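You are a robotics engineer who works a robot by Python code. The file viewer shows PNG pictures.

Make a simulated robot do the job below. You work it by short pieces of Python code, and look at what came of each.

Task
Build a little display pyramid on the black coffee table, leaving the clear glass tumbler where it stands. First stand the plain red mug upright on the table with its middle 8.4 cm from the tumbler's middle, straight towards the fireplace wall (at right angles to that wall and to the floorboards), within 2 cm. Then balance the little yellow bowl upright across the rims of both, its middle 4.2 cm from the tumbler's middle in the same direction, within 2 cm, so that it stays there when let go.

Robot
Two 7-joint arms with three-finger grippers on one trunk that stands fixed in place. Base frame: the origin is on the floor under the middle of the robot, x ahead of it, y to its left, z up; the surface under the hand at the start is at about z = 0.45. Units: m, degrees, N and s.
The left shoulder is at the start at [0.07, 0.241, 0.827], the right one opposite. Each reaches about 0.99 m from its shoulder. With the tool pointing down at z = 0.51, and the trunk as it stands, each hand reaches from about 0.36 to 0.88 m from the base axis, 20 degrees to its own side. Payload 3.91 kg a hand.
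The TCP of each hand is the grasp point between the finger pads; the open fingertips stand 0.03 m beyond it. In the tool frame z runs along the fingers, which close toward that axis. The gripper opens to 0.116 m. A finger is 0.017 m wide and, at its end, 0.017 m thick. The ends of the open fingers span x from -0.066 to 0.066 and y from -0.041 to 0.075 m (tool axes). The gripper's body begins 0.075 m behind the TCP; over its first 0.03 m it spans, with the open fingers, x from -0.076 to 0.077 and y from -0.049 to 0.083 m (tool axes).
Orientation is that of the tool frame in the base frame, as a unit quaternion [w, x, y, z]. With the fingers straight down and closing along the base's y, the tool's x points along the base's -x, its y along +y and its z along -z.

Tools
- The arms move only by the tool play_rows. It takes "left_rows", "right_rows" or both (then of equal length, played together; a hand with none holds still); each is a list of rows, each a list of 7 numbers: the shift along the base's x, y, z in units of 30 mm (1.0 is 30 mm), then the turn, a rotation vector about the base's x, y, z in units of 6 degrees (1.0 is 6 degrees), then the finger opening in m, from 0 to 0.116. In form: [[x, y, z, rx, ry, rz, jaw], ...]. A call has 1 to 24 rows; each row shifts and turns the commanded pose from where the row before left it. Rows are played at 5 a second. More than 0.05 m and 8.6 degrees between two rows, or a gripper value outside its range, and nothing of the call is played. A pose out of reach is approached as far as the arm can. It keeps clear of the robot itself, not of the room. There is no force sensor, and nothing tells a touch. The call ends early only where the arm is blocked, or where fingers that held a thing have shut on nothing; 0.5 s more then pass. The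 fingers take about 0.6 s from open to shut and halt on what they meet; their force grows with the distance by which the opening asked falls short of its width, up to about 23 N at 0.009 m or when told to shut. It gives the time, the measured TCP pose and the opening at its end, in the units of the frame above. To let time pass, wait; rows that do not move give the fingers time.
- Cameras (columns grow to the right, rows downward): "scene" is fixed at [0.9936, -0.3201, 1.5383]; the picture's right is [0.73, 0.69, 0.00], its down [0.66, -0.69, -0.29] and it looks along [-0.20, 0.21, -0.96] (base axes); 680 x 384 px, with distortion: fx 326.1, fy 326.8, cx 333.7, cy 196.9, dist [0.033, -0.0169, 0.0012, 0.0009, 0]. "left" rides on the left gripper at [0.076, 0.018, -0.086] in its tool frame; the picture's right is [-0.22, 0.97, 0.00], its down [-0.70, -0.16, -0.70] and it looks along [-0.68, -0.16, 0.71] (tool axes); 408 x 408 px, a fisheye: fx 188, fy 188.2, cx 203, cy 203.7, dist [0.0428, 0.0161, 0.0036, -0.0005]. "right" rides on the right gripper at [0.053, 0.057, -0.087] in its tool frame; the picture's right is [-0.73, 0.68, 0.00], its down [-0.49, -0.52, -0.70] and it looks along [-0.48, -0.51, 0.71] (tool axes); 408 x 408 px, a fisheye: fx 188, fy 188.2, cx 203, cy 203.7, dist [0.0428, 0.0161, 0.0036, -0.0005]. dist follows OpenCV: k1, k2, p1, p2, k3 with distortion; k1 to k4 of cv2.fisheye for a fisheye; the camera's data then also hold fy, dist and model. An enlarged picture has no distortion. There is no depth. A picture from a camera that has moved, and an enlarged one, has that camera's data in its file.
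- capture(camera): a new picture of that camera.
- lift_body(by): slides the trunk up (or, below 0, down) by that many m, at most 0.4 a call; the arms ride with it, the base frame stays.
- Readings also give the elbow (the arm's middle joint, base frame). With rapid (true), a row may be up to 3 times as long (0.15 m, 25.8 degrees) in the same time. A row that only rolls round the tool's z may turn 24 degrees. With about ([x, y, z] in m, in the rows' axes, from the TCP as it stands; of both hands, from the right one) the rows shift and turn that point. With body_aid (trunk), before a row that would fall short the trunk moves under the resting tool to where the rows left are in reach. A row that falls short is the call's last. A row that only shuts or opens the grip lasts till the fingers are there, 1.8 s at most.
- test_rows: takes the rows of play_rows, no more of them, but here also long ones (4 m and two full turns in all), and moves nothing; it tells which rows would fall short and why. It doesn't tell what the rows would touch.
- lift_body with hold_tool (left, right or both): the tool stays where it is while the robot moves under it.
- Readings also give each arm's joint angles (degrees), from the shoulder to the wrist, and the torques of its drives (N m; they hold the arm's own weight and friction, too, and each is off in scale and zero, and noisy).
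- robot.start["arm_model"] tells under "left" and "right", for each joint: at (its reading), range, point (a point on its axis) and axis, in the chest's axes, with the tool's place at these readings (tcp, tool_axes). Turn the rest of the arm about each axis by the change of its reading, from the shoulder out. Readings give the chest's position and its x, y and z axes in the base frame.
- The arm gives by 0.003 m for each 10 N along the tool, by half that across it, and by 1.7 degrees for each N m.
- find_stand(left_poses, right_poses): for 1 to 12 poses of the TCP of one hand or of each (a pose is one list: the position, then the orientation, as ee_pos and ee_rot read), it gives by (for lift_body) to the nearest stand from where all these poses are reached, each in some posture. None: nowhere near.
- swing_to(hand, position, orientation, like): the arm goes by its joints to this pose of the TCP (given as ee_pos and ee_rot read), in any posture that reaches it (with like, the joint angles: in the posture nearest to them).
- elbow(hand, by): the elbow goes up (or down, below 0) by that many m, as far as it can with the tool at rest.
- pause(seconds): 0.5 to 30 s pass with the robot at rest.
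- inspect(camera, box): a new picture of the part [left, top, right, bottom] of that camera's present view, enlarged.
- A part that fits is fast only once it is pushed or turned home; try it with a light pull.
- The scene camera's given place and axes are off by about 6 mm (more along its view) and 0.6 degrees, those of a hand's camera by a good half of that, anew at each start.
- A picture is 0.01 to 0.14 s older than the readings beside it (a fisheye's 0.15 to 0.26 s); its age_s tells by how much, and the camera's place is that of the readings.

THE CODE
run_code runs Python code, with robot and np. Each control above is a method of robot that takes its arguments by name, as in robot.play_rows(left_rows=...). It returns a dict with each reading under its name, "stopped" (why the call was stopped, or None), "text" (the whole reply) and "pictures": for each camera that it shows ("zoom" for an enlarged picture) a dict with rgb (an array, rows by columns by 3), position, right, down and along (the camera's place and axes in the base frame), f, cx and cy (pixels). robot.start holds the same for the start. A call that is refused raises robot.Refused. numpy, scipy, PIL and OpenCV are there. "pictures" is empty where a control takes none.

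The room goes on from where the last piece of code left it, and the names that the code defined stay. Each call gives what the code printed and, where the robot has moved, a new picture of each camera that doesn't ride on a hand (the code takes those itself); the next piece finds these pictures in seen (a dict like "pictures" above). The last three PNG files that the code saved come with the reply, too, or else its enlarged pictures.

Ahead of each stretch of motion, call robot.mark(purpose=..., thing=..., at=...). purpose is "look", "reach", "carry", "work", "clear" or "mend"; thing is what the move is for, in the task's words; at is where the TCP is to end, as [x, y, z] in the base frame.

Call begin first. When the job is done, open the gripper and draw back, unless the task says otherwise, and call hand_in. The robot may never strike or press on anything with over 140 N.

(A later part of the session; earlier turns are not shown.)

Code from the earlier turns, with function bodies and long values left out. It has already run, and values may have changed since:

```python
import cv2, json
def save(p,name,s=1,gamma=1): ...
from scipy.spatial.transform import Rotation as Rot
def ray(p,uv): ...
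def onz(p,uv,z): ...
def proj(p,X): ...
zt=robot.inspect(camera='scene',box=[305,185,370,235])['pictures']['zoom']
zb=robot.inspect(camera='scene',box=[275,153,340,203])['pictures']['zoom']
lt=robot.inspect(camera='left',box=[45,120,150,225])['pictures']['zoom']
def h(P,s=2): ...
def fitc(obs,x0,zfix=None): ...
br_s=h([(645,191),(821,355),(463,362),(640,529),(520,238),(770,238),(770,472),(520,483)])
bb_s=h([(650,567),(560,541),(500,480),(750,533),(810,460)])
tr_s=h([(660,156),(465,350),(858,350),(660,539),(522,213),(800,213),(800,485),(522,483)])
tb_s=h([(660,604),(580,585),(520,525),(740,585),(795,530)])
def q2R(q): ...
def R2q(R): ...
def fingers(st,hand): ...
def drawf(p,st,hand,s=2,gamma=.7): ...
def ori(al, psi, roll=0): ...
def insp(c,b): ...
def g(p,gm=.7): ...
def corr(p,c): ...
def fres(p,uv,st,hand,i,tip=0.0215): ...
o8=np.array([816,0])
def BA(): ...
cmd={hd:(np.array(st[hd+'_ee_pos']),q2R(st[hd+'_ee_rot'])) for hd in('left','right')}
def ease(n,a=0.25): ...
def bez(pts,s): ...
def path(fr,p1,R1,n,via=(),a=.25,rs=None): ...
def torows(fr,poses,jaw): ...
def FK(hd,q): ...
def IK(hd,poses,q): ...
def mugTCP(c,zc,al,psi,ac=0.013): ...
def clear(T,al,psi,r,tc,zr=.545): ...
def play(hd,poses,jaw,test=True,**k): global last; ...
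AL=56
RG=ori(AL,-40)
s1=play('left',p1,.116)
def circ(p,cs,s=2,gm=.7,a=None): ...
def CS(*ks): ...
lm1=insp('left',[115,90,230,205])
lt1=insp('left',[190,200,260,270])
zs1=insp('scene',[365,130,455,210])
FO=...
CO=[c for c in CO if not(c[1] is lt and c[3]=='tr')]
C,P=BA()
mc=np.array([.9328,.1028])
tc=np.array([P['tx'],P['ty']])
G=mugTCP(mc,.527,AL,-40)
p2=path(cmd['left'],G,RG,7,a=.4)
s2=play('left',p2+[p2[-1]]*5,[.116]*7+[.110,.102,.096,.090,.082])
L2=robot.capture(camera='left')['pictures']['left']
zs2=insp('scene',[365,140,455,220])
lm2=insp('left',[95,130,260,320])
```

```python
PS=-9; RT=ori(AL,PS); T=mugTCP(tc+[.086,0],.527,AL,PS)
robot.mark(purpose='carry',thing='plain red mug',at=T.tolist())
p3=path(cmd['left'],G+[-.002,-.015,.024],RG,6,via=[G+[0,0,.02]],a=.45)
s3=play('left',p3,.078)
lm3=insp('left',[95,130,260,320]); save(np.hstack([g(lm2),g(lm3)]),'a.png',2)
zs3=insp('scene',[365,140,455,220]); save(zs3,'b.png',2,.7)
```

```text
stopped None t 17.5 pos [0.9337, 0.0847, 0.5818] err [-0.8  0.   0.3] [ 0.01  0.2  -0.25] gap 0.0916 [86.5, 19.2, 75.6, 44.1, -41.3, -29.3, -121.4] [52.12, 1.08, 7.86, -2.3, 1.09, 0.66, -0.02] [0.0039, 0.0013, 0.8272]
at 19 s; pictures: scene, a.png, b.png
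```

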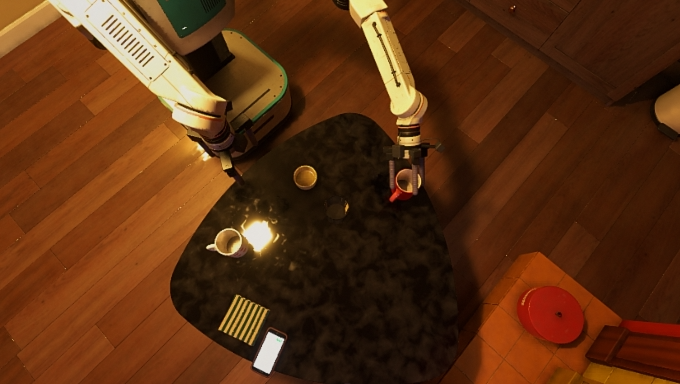

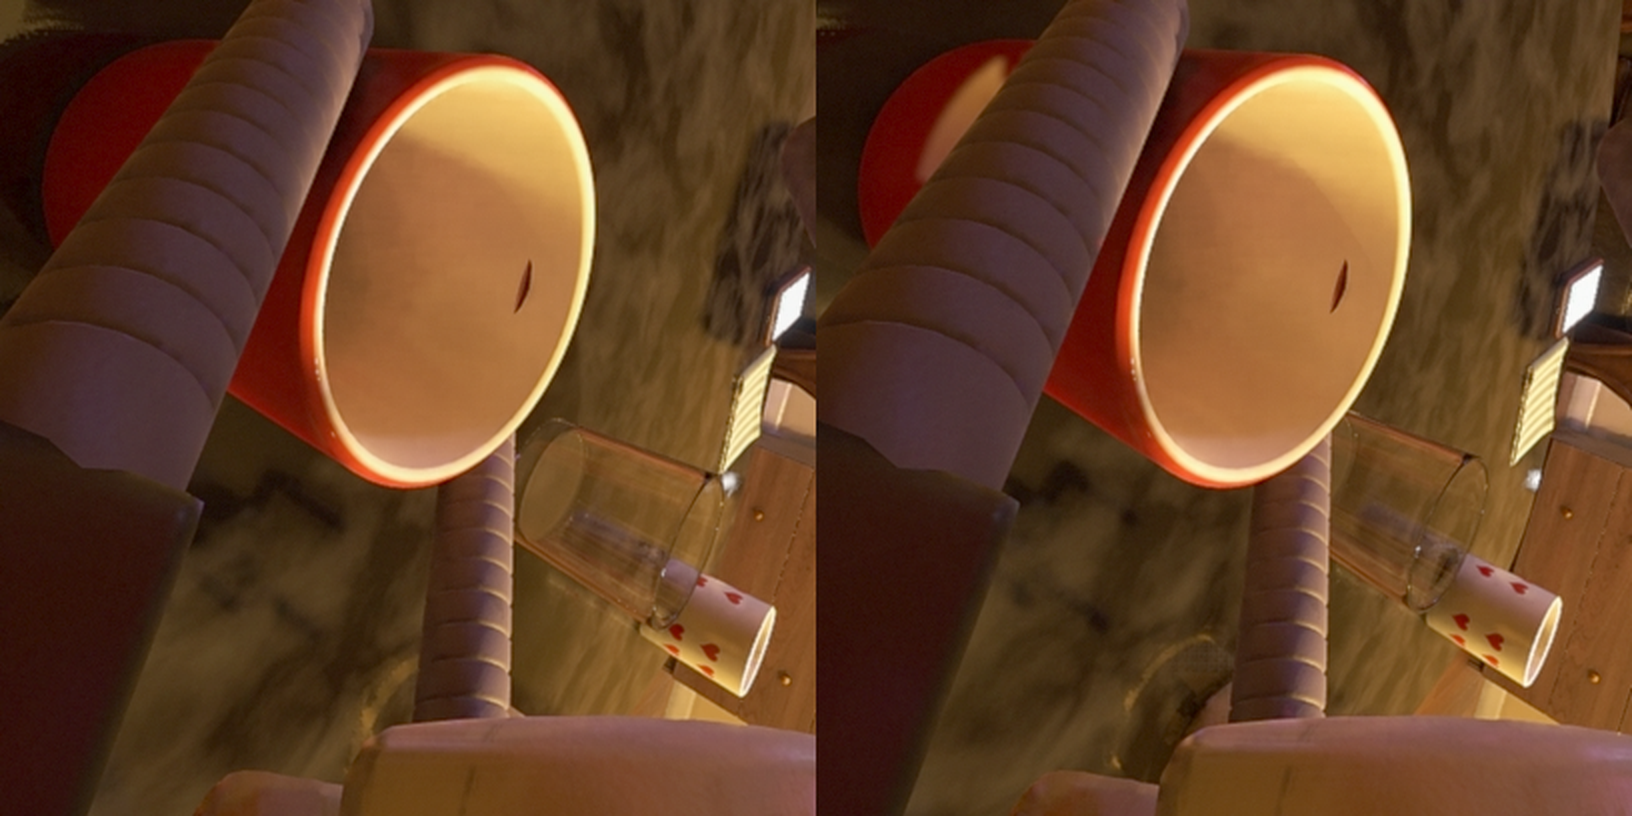

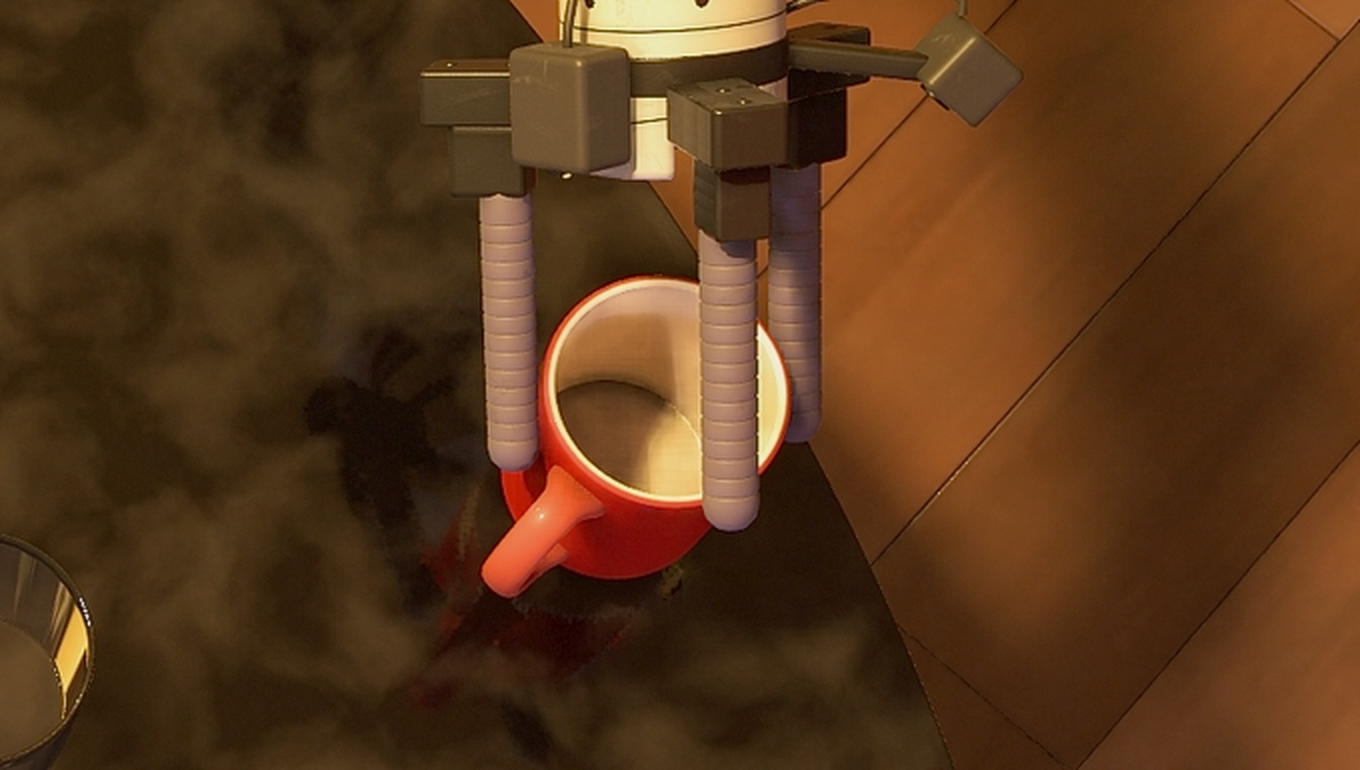

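```python
pts=h([(497,66),(595,215),(415,483),(313,330)])
f,_=fitc([(corr(lm2,C['left']),pts)],[.93,.1,.547,.038],P['mrz']); print(f)
Rm=q2R(s2['left_ee_rot']); inh=Rm.inv().apply(f[:3]-s2['left_ee_pos'])
T=np.r_[tc+[.086,0],P['mrz']]-RT.apply(inh); print(T, mugTCP(tc+[.086,0],.527,AL,PS))
T[2]=G[2]
pT=T+[.007,.02,.015]
p4=path(cmd['left'],pT,RT,15,via=[pT+[.008,.09,.012]],a=.35)
print([ (round(np.linalg.norm((p+R.apply(inh))[:2]-tc),3)) for p,R in p4])
t=robot.test_rows(left_rows=torows(cmd['left'],p4+[(T+[.003,0,.005],RT),(T,RT)],.078))['text'];print(t)
if 'every row' in t:
    robot.mark(purpose='carry',thing='plain red mug',at=T.tolist())
    s4=play('left',p4,.078)
    lm4=insp('left',[95,130,260,320]); L4=robot.capture(camera='left')['pictures']['left']
    save(np.hstack([circ(corr(L4,C['left']),CS('tr','tb')),circ(corr(lm4,C['left']),CS('tr'))]),'a.png')
    zs4=insp('scene',[315,180,405,260]); m=s4['left_ee_pos']+q2R(s4['left_ee_rot']).apply(inh); print(m)
    save(circ(corr(zs4,C['scene']),CS('tr')+[(*m,.0382)]),'b.png')
```

```text
[0.9322 0.1033 0.5469 0.038 ]
[ 0.91266204 -0.12648089  0.55751845] [ 0.91271983 -0.12546339  0.55748256]
[np.float64(0.237), np.float64(0.231), np.float64(0.22), np.float64(0.206), np.float64(0.191), np.float64(0.176), np.float64(0.162), np.float64(0.148), np.float64(0.134), np.float64(0.122), np.float64(0.112), np.float64(0.104), np.float64(0.099), np.float64(0.096), np.float64(0.095)]
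every row is in reach
stopped None t 24.3 pos [0.9202, -0.1081, 0.573] err [ 0.5 -1.6  0.5] [ 0.2   0.05 -0.18] gap 0.0916 [98.8, -24.4, 6.9, 34.4, -58.0, -19.7, -17.0] [50.47, 2.83, 0.14, -11.01, -0.22, 0.31, 0.02] [0.0036, -0.0002, 0.8261]
[ 0.91543341 -0.10626772  0.56239234]
at 26 s; pictures: scene, a.png, b.png
```

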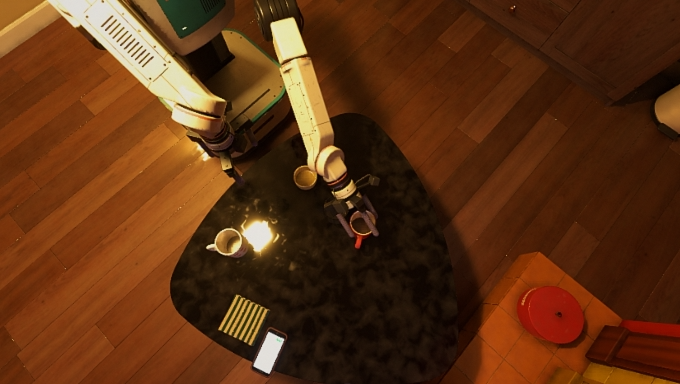

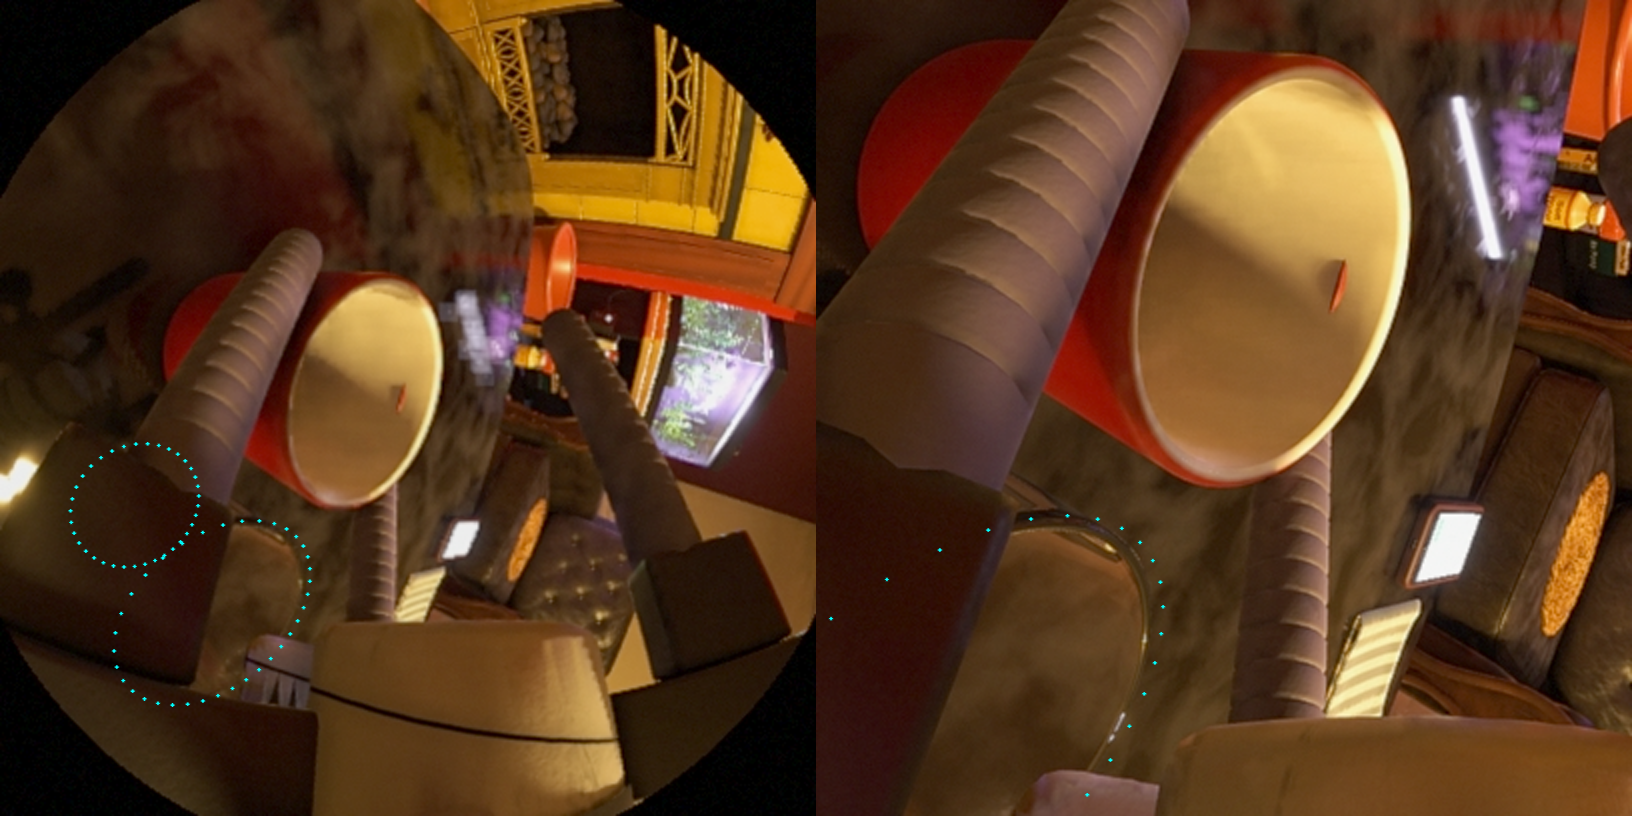

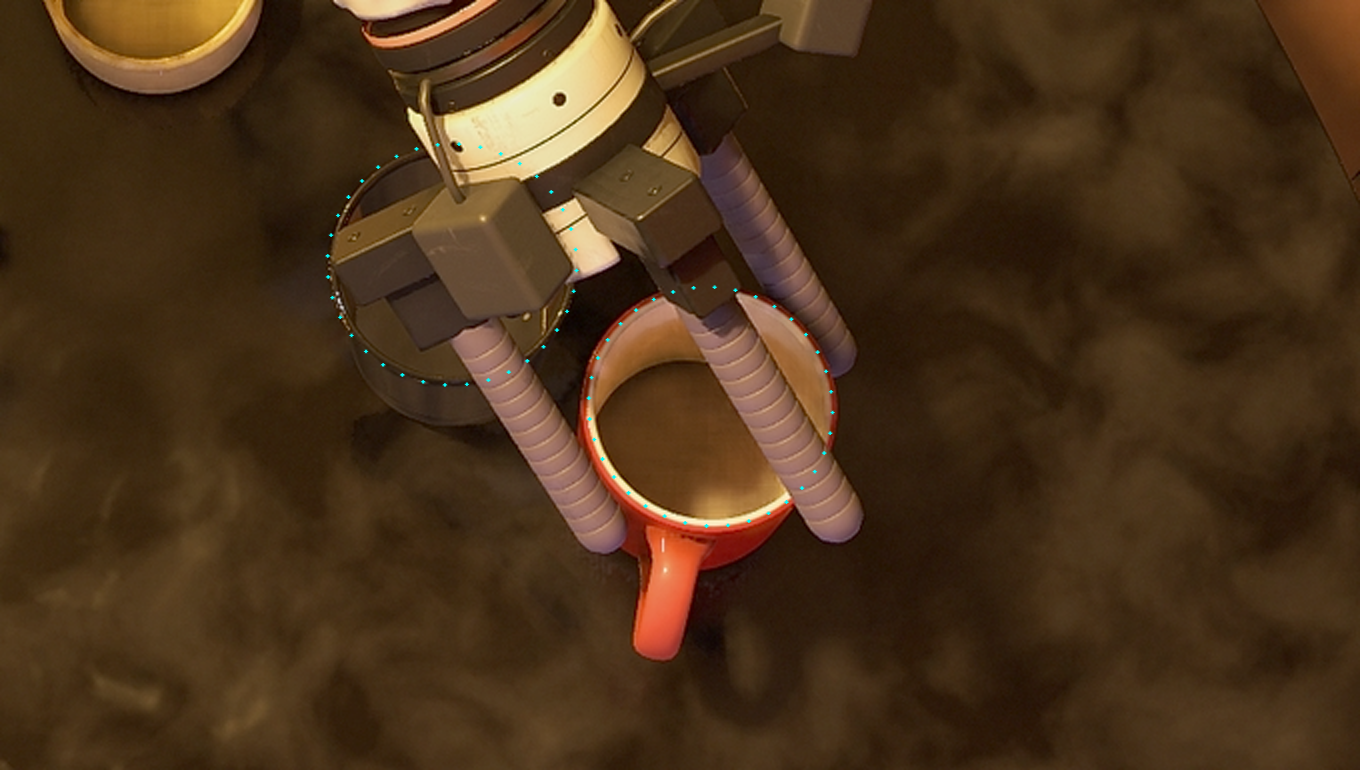

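```python
CO+=[('left',lm4,h(np.array([(1020,517),(1070,512),(1115,535),(1143,580),(1149,630),(1140,690),(1103,760)])-o8),'tr'),('left',lm2,pts,'mr')]
FO+=[('scene',zs4,h([(453,342),(582,540),(605,553),(626,525),(497,320)]),s4,'left',1),('scene',zs4,h([(683,320),(812,530),(838,543),(863,517),(735,300)]),s4,'left',0)]
C,P=BA(); tc=np.array([P['tx'],P['ty']])
f,_=fitc([(corr(lm2,C['left']),pts)],[.93,.1,.547,.038],P['mrz']); inh=Rm.inv().apply(f[:3]-s2['left_ee_pos'])
T=np.r_[tc+[.0855,0],P['mrz']]-RT.apply(inh); T[2]=G[2]-.001; print(T, clear(T,AL,PS,.0543,tc),clear(T,AL,PS,.062,tc))
Tc=T+[0,.001,0]
if np.linalg.norm(tc-[.822,-.1247])<.004:
    p5=path(cmd['left'],Tc,RT,9,via=[Tc+[.001,0,.009]],a=.45)
    robot.mark(purpose='carry',thing='plain red mug',at=Tc.tolist())
    s5=play('left',p5,.078)
    lm5=insp('left',[95,130,260,320])
    save(np.hstack([circ(lm4,[]),circ(corr(lm5,C['left']),CS('tr'))]),'a.png')
    zs5=insp('scene',[315,180,405,260]); m=s5['left_ee_pos']+q2R(s5['left_ee_rot']).apply(inh); print(m,m[:2]-tc)
    save(circ(corr(zs5,C['scene']),CS('tr')+[(*m,.0382)]),'b.png')
```

```text
[0.5, 1.0, 0.5, 0.5, 0.6, 0.4, 0.5, 0.3, 0.7, 0.6, 0.6, 0.3, 0.8, 1.5, 0.7, 0.3, 0.9, 0.4, 0.7, 0.5, 1.0, 0.6, 0.3, 0.4, 0.9, 0.6, 0.9, 0.2, 1.6, 0.6, 2.2, 0.4]
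scene [-3.4  3.8  8.9] [-0.18  0.3   0.08]
left [-2.6 -1.8 -2.6] [-0.36 -0.3   0.16]
right [-1.   1.9  1.9] [-0.32  0.47  0.11]
{'mx': 0.9326, 'my': 0.103, 'mrz': 0.5467, 'mrr': 0.0382, 'mbz': 0.4546, 'mbr': 0.0376, 'bx': 0.6608, 'by': -0.1074, 'brz': 0.4887, 'brr': 0.0391, 'bbz': 0.4568, 'bbr': 0.038, 'tx': 0.8217, 'ty': -0.1245, 'trz': 0.5432, 'trr': 0.0401, 'tbz': 0.4528, 'tbr': 0.0351}
[ 0.91180505 -0.12602519  0.55648256] [ 9.  7. 15. 24. 20. 26.] [ 9.  7. 15. 26. 21. 26.]
stopped None t 28.7 pos [0.9107, -0.1243, 0.5575] err [-1.1  0.7  1. ] [-0.22 -0.09 -0.11] gap 0.0916 [95.9, -22.2, 18.4, 33.0, -75.7, -24.3, -8.3] [43.54, 2.86, 1.92, -7.84, 0.18, -0.3, -0.16] [0.0034, -0.0008, 0.8261]
[ 0.90611582 -0.12280631  0.54666837] [0.08441582 0.00169369]
at 30 s; pictures: scene, a.png, b.png
```

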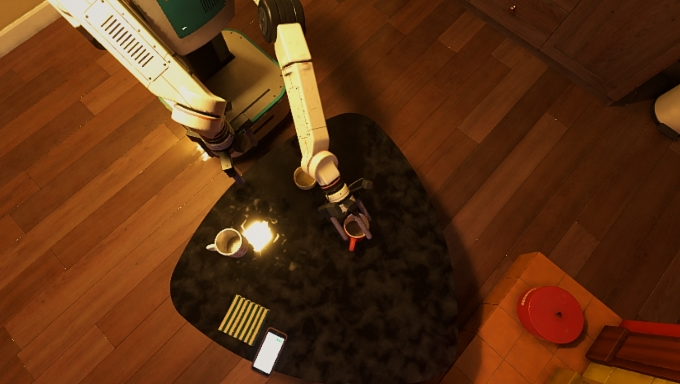

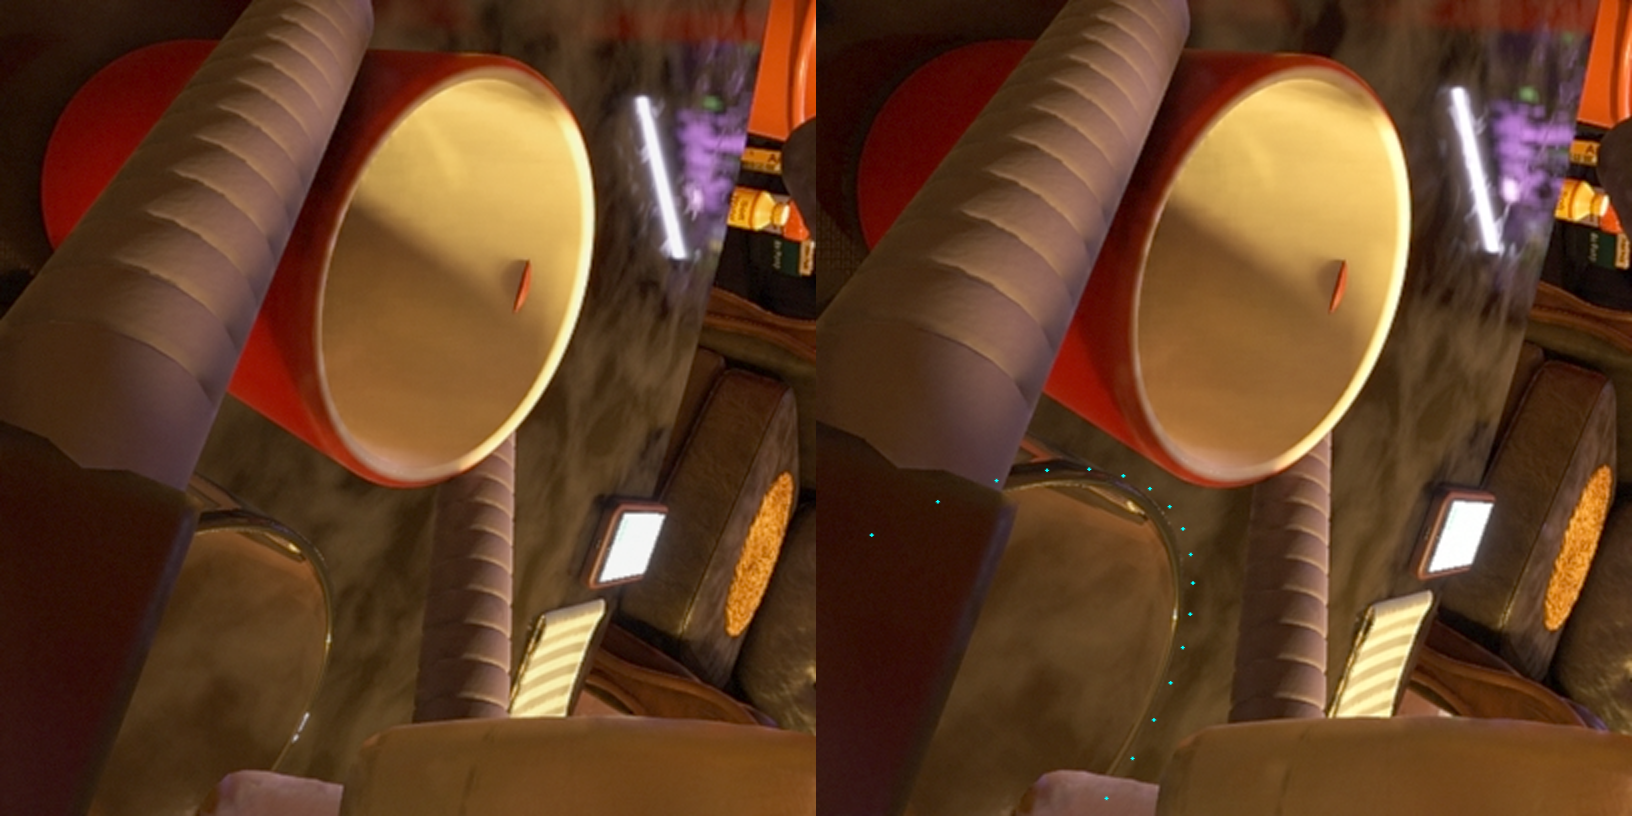

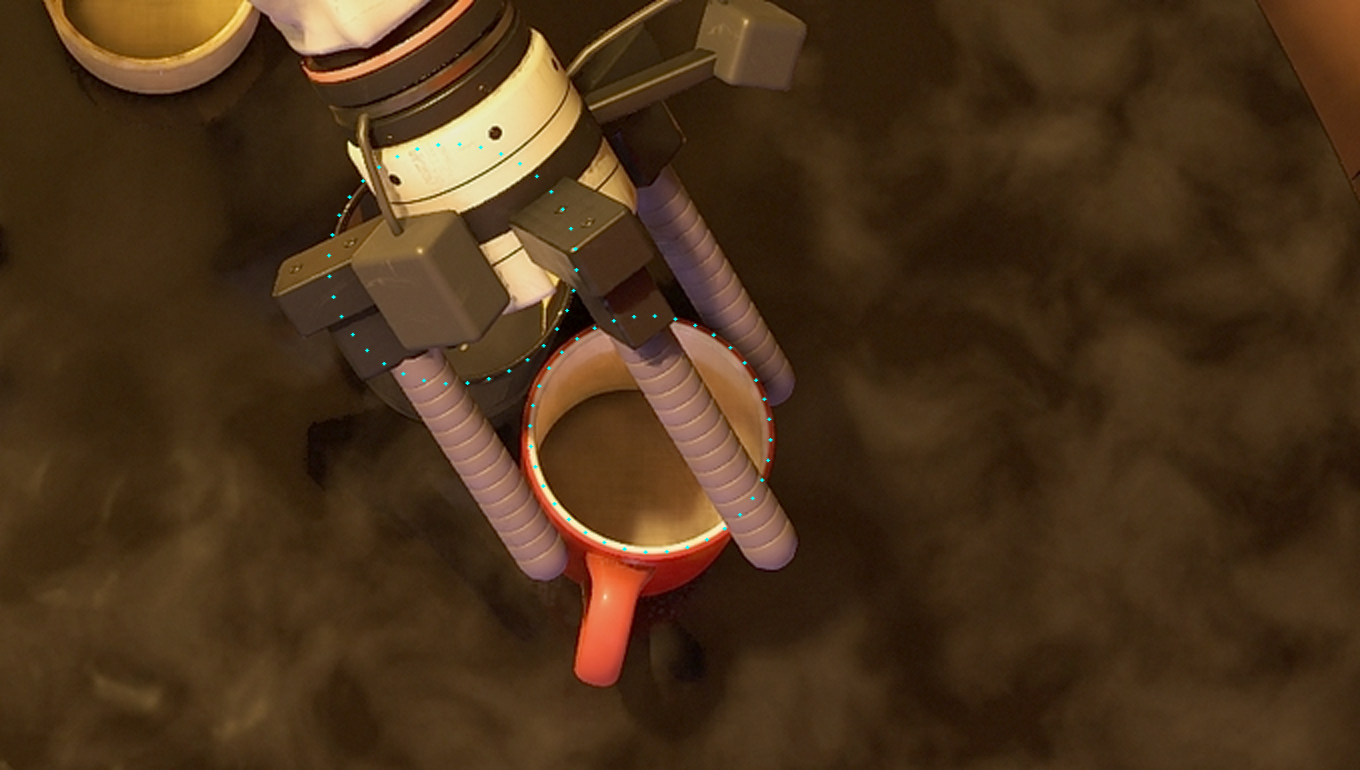

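```python
E=np.array([.78,.17,.72])
p6=path(cmd['left'],E,RT,15,via=[Tc+[-.015,.002,.09],Tc+[-.05,.01,.15]],a=.4)
print(np.round([p-Tc for p,R in p6[:7]],3))
robot.mark(purpose='clear',thing='plain red mug',at=E.tolist())
s6=play('left',[cmd['left']]*4+p6,[.092,.100,.108,.114]+[.114]*15)
z6=insp('scene',[315,188,385,252]); save(circ(corr(z6,C['scene']),CS('tr')+[(*m,.0382)]),'b.png')
```

```text
[[-0.001  0.     0.005]
 [-0.004  0.001  0.019]
 [-0.009  0.003  0.042]
 [-0.019  0.01   0.07 ]
 [-0.032  0.027  0.097]
 [-0.047  0.054  0.119]
 [-0.062  0.086  0.133]]
stopped None t 35.5 pos [0.7789, 0.1704, 0.7216] err [-1.1  0.4  1.6] [-0.15  0.3  -0.18] gap 0.1136 [139.7, 22.3, 24.3, 103.0, -129.0, -25.1, 25.1] [36.33, -0.34, 5.22, -6.49, 0.11, -0.39, -0.02] [0.0026, 0.0004, 0.8267]
at 35 s; pictures: scene, b.png
```

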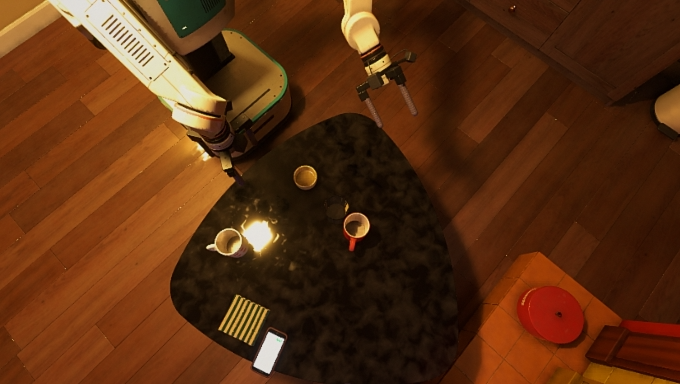

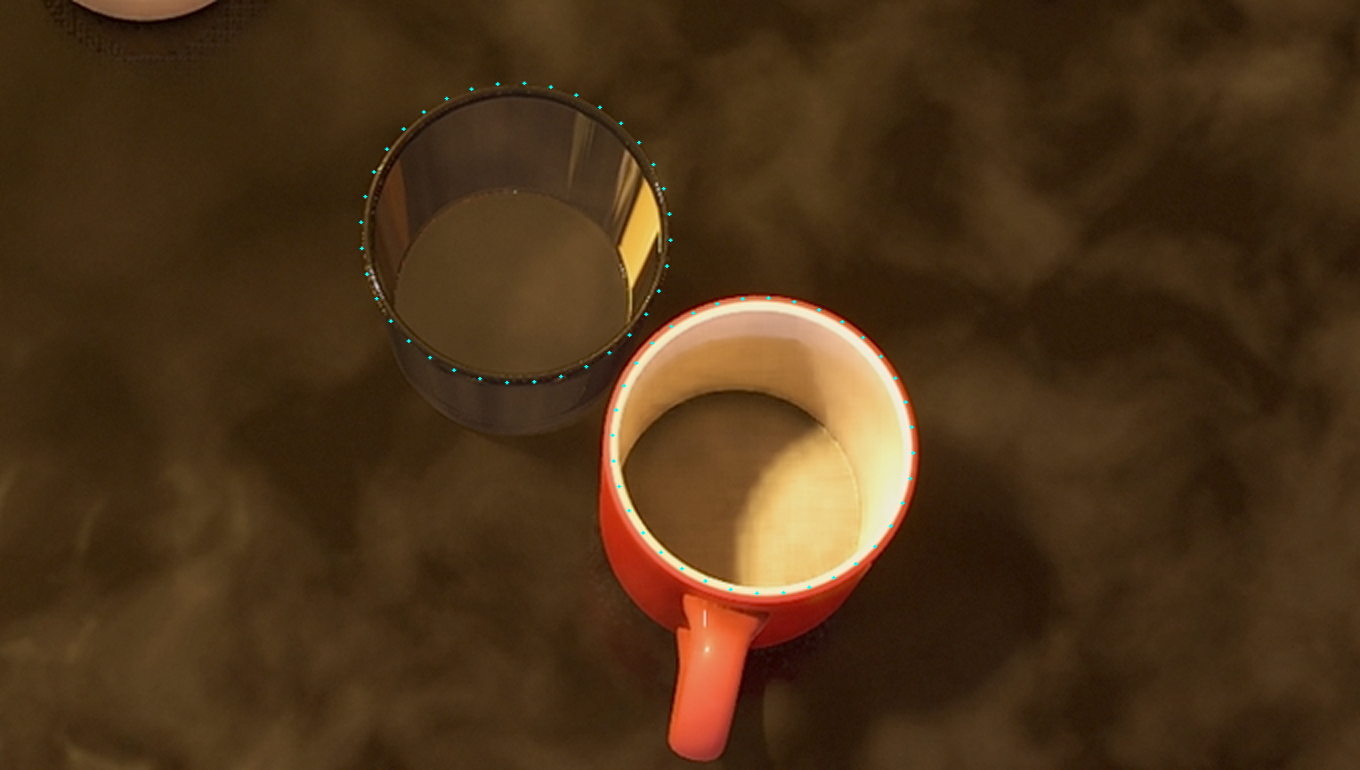

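```python
L6=robot.capture(camera='left')['pictures']['left']; cL=corr(L6,C['left'])
u=proj(cL,[.864,-.124,.51])[0]; v=proj(cL,[.661,-.107,.47])[0]; print(u,v)
l6=insp('left',[u[0]-42,u[1]-42,u[0]+42,u[1]+42]); save(l6,'a.png',3,.7); save(L6,'b.png',2,.7)
R6=robot.capture(camera='right')['pictures']['right']
try:
    l6b=insp('left',[v[0]-28,v[1]-28,v[0]+28,v[1]+28]); save(l6b,'c.png',2,.7)
except Exception as e: print(e)
```

```text
[190.89819557 221.09213586] [132.42765972 278.63491049]
at 35 s; pictures: a.png, b.png, c.png
```

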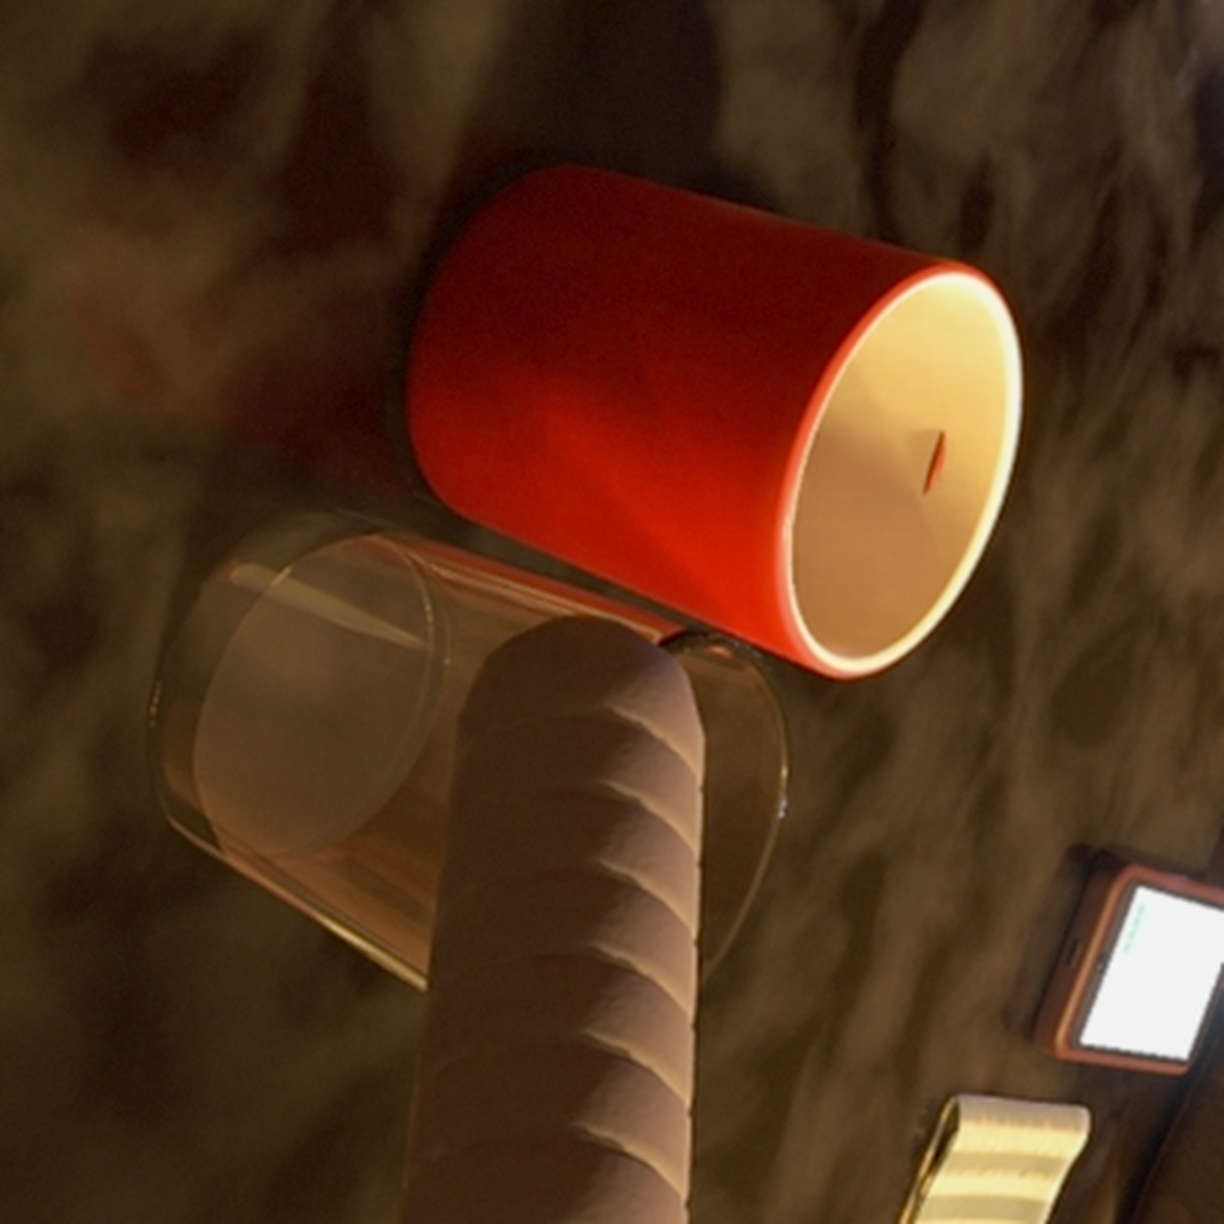

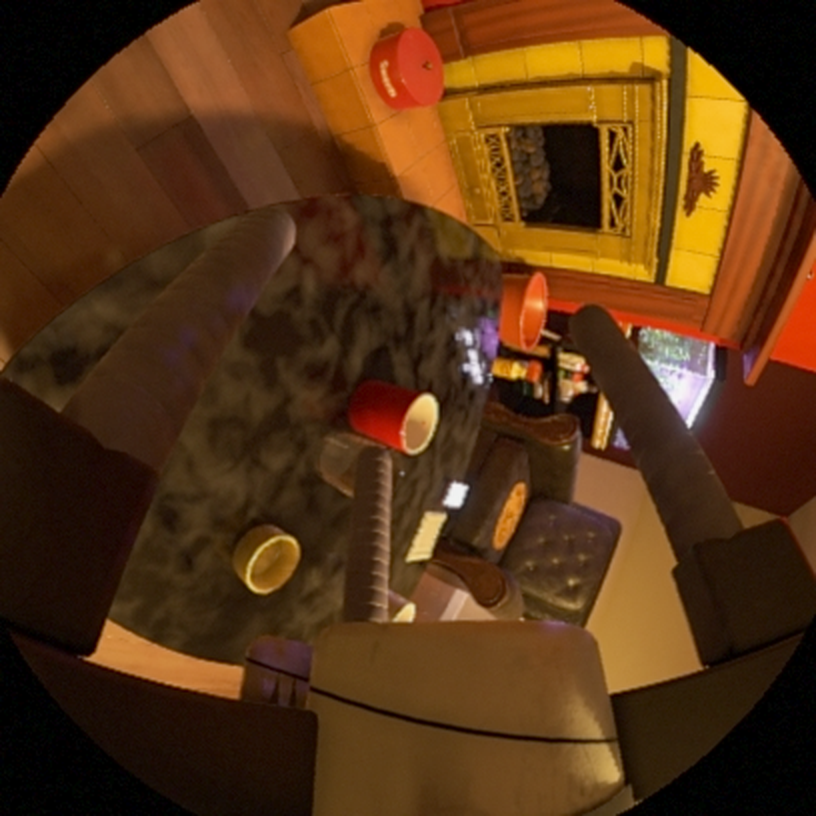

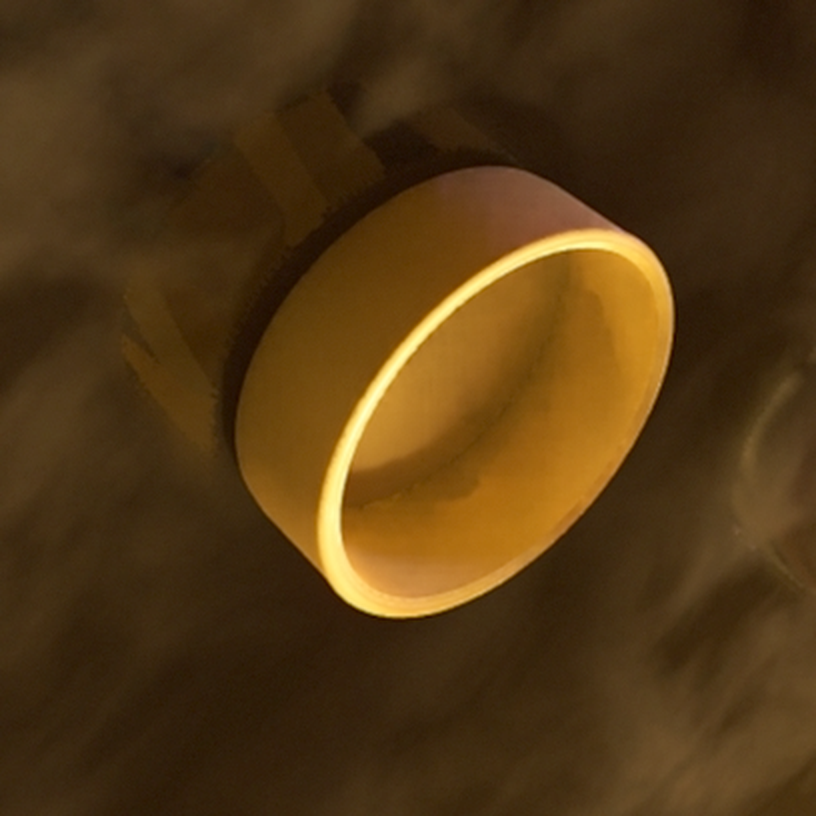

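```python
nr_s=h([(762,301),(912,445),(762,596),(611,450),(655,343),(868,345),(868,552),(655,553)])
nr_l=h([(950,272),(1022,385),(850,673),(785,560),(830,392),(980,555),(885,307),(915,645)],3)
tr_6=h([(700,630),(748,650),(780,705),(790,770),(778,850),(745,930),(705,983)],3)
tr_s6=h([(516,85),(669,235),(516,384),(363,235)])
print('mug',fitc([(corr(z6,C['scene']),nr_s),(corr(l6,C['left']),nr_l)],[.9,-.12,.547,.038]))
print('tum',fitc([(corr(zt,C['scene']),tr_s),(corr(l6,C['left']),tr_6)],[.82,-.12,.547,.04]))
print('tum lm5',fitc([(corr(zt,C['scene']),tr_s),(corr(lm5,C['left']),h(np.array([(1020,470),(1080,465),(1140,485),(1175,535),(1181,590),(1168,670),(1125,760)])-o8))],[.82,-.12,.547,.04]))
print('mug lm5',fitc([(corr(z6,C['scene']),nr_s),(corr(lm5,C['left']),pts)],[.9,-.12,.547,.038]))
print('tum lt1',fitc([(corr(zt,C['scene']),tr_s)]+[(corr(c[1],C['left']),c[2]) for c in CO if c[1] is lt1 and c[3]=='tr'],[.82,-.12,.547,.04]))
br6=h([(600,229),(660,258),(675,315),(645,430),(560,540),(410,618),(345,600),(317,530),(345,425),(440,303)])
bb6=h([(490,166),(420,184),(350,228),(280,305),(243,385),(235,440)])
print('bowl',fitc([(corr(zb,C['scene']),br_s),(corr(l6b,C['left']),br6)],[.66,-.1,.487,.04]),fitc([(corr(zb,C['scene']),bb_s),(corr(l6b,C['left']),bb6)],[.66,-.1,.457,.04]))
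print('mug base',fitc([(corr(z6,C['scene']),h([(599,500),(615,565),(660,618),(790,643),(840,610)])),(corr(l6,C['left']),h([(560,166),(490,200),(435,280),(408,390),(425,480)],3))],[.9,-.12,.455,.038]))
print('tum base',fitc([(corr(zt,C['scene']),tb_s),(corr(l6,C['left']),h([(330,508),(260,530),(190,605),(148,715),(160,805)],3))],[.82,-.12,.455,.035]))
cmd['right']=(np.array(s6['right_ee_pos']),q2R(s6['right_ee_rot'])); print(cmd['right'][0])
for al in(8,10,12,14):
  for roll,psi in((-120,0),(-120,8),(0,8)):
    RB=ori(al,psi,roll); ax=RB.apply([0,0,1])
    GB=np.array([.661,-.1074,.469])-.0215*ax; TB=GB+[.864-.661,-.016,.095]
    ps=path(cmd['right'],GB,RB,4)+[(GB+[.05,0,.13],RB),(TB+[-.02,0,.02],RB),(TB,RB)]+[(TB+[d,0,0],RB) for d in(.004,.008,.012)]
    print(al,roll,psi,robot.test_rows(right_rows=torows(cmd['right'],ps,.116))['text'][:120])
```

```text
mug (array([ 0.9062, -0.1237,  0.5469,  0.0383]), 0.38)
tum (array([ 0.8218, -0.1251,  0.5424,  0.04  ]), 0.8)
tum lm5 (array([ 0.8216, -0.1248,  0.5415,  0.0399]), 0.49)
mug lm5 (array([ 0.906 , -0.1236,  0.5459,  0.0382]), 0.43)
tum lt1 (array([ 0.8217, -0.125 ,  0.5432,  0.0404]), 0.76)
bowl (array([ 0.6611, -0.1073,  0.4888,  0.0395]), 0.35) (array([ 0.6609, -0.1075,  0.4561,  0.0377]), 0.21)
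mug base (array([ 0.9058, -0.1225,  0.4569,  0.0384]), 0.64)
tum base (array([ 0.822 , -0.1244,  0.4519,  0.0349]), 0.21)
[ 0.5702 -0.2497  0.7492]
8 -120 0 right hand would fall short: row 7, 8, 9, 10 (row 7: the arm is stretched; short by 0.007 m and 0.0 degrees; no clear po
8 -120 8 right hand would fall short: row 7, 8, 9, 10 (row 7: the arm is stretched; short by 0.006 m and 0.0 degrees; no clear po
8 0 8 right hand would fall short: row 7, 8, 9, 10 (row 7: the arm is stretched; short by 0.009 m and 0.0 degrees; no clear po
10 -120 0 right hand would fall short: row 9, 10 (row 9: the arm is stretched; short by 0.005 m and 0.0 degrees; no clear posture 
10 -120 8 right hand would fall short: row 9, 10 (row 9: the arm is stretched; short by 0.004 m and 0.0 degrees; no clear posture 
10 0 8 right hand would fall short: row 9, 10 (row 9: the arm is stretched; short by 0.005 m and 0.0 degrees; no clear posture 
12 -120 0 every row is in reach
12 -120 8 every row is in reach
12 0 8 every row is in reach
14 -120 0 every row is in reach
14 -120 8 every row is in reach
14 0 8 every row is in reach
at 35 s; pictures: scene
```

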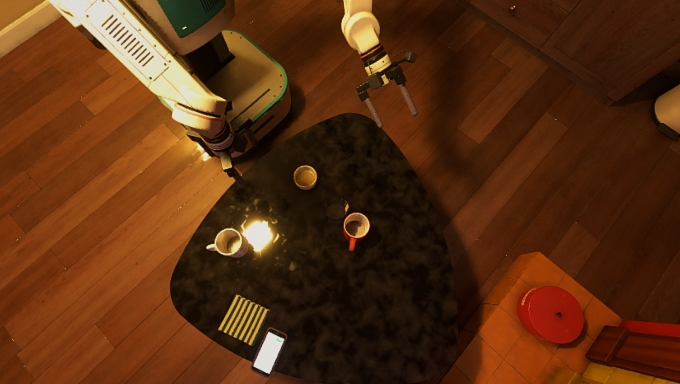

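```python
RV=q2R([0,0,1,0]); GB=np.array([.661,-.1074,.493])
p7=path(cmd['right'],GB,RV,16,via=[GB+[-.01,-.015,.19],GB+[0,0,.12]],a=.4)
RP=Rot.from_euler('y',-10,degrees=True)*RV; print(RP.apply([0,0,1]))
TB=np.array([.8218+.038,-.1243,.546])-RP.apply([0,0,.041]); print(TB)
t=robot.test_rows(right_rows=torows(cmd['right'],p7[3::4]+[(GB+[.03,0,.13],RV),(TB+[-.004,0,.025],RP),(TB,RP),(TB+[.008,0,0],RP)],.1))['text']; print(t)
if 'every row' in t:
    robot.mark(purpose='reach',thing='little yellow bowl',at=GB.tolist())
    s7=play('right',p7,np.r_[np.linspace(.116,.104,4),[.104]*12])
    R7=robot.capture(camera='right')['pictures']['right']; save(circ(corr(R7,C['right']),CS('br','bb')),'a.png')
    r7=insp('right',[135,135,275,275]); save(circ(corr(r7,C['right']),CS('br','bb')),'b.png')
```

```text
[ 0.17364818  0.         -0.98480775]
[ 0.85268042 -0.1243      0.58637712]
every row is in reach
stopped None t 39.5 pos [0.6615, -0.1061, 0.4933] err [0.5 1.3 0.3] [-0.23 -0.11  0.  ] gap 0.1037 [123.7, -11.7, 6.2, 83.1, 13.5, -46.0, 24.1] [24.64, 5.18, 0.16, -7.11, 0.06, -0.08, -0.24] [0.0031, 0.0009, 0.8267]
at 40 s; pictures: scene, a.png, b.png
```

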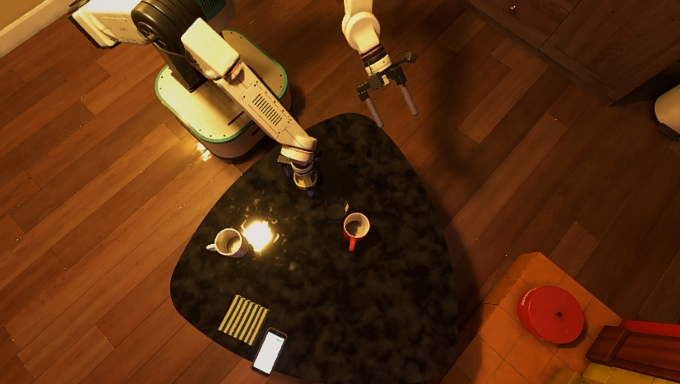

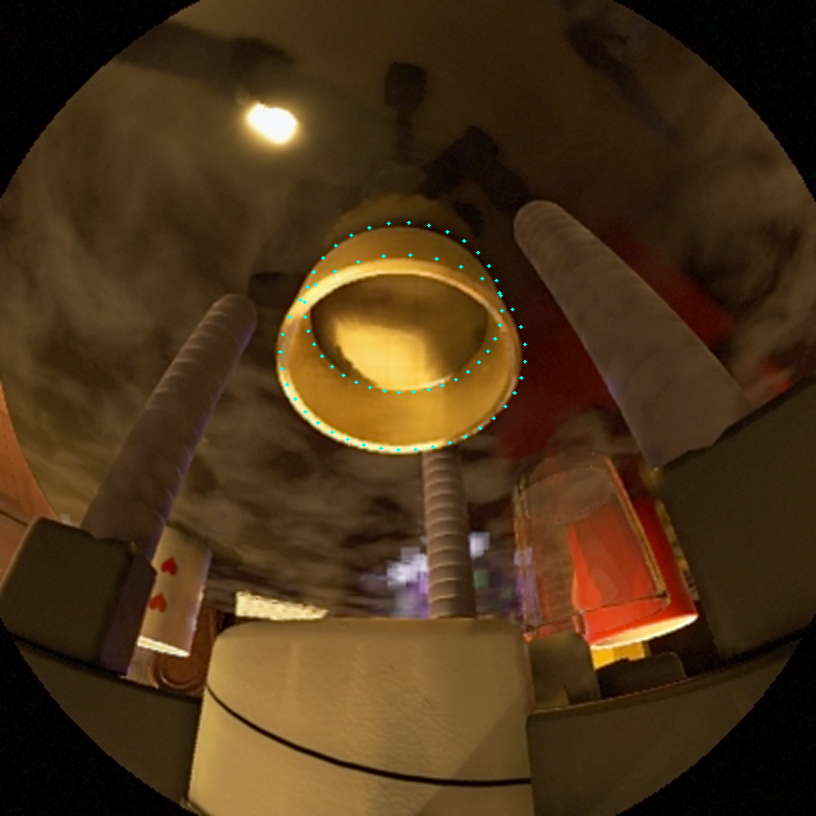

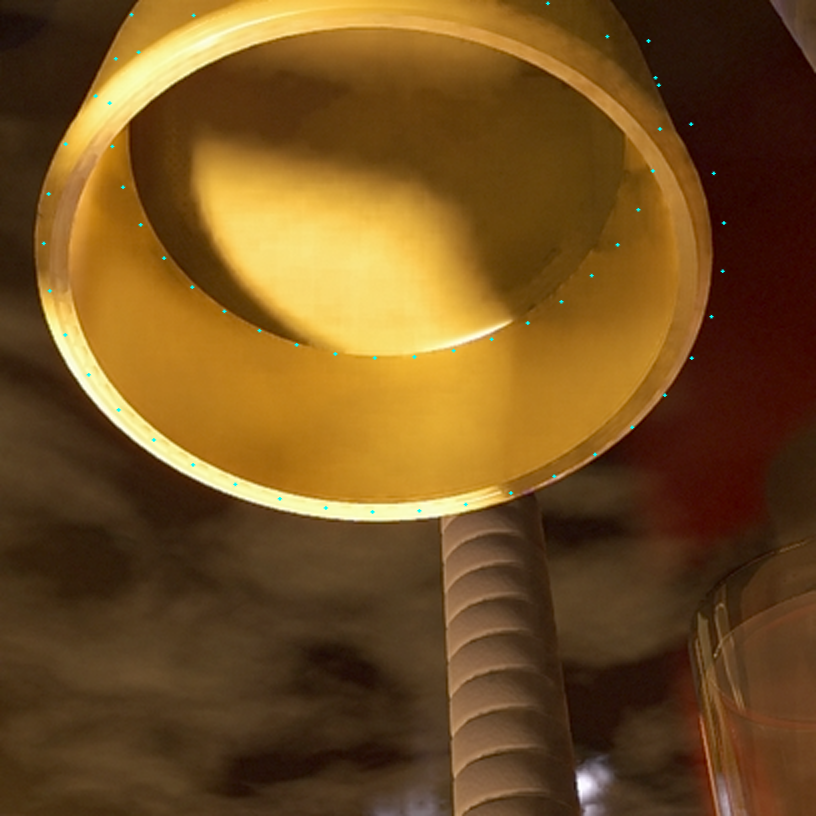

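```python
print(fitc([(corr(r7,C['right']),h([(35,250),(385,522),(712,250),(130,432),(630,430),(60,155),(690,158)]))],[.66,-.1,.488,.039],.4887))
p8=path(cmd['right'],GB+[-.0008,-.002,0],RV,2,a=.4)
robot.mark(purpose='reach',thing='little yellow bowl',at=p8[-1][0].tolist())
s8=play('right',p8+[p8[-1]]*3,[.096,.088,.081,.075,.068])
r8=insp('right',[120,100,280,245]); 
l8=insp('left',[v[0]-40,v[1]-40,v[0]+40,v[1]+40]); save(np.hstack([g(r8),g(l8)]),'a.png',2)
```

```text
(array([ 0.6614, -0.1094,  0.4887,  0.0393]), 0.24)
stopped None t 41.2 pos [0.661, -0.1079, 0.4947] err [0.8 1.5 1.7] [-0.11 -0.11  0.  ] gap 0.077 [124.0, -11.4, 6.3, 83.7, 13.4, -45.5, 23.6] [25.07, 4.26, -0.77, -8.11, 0.0, 0.02, -0.12] [0.0039, 0.002, 0.8262]
at 41 s; pictures: scene, a.png
```

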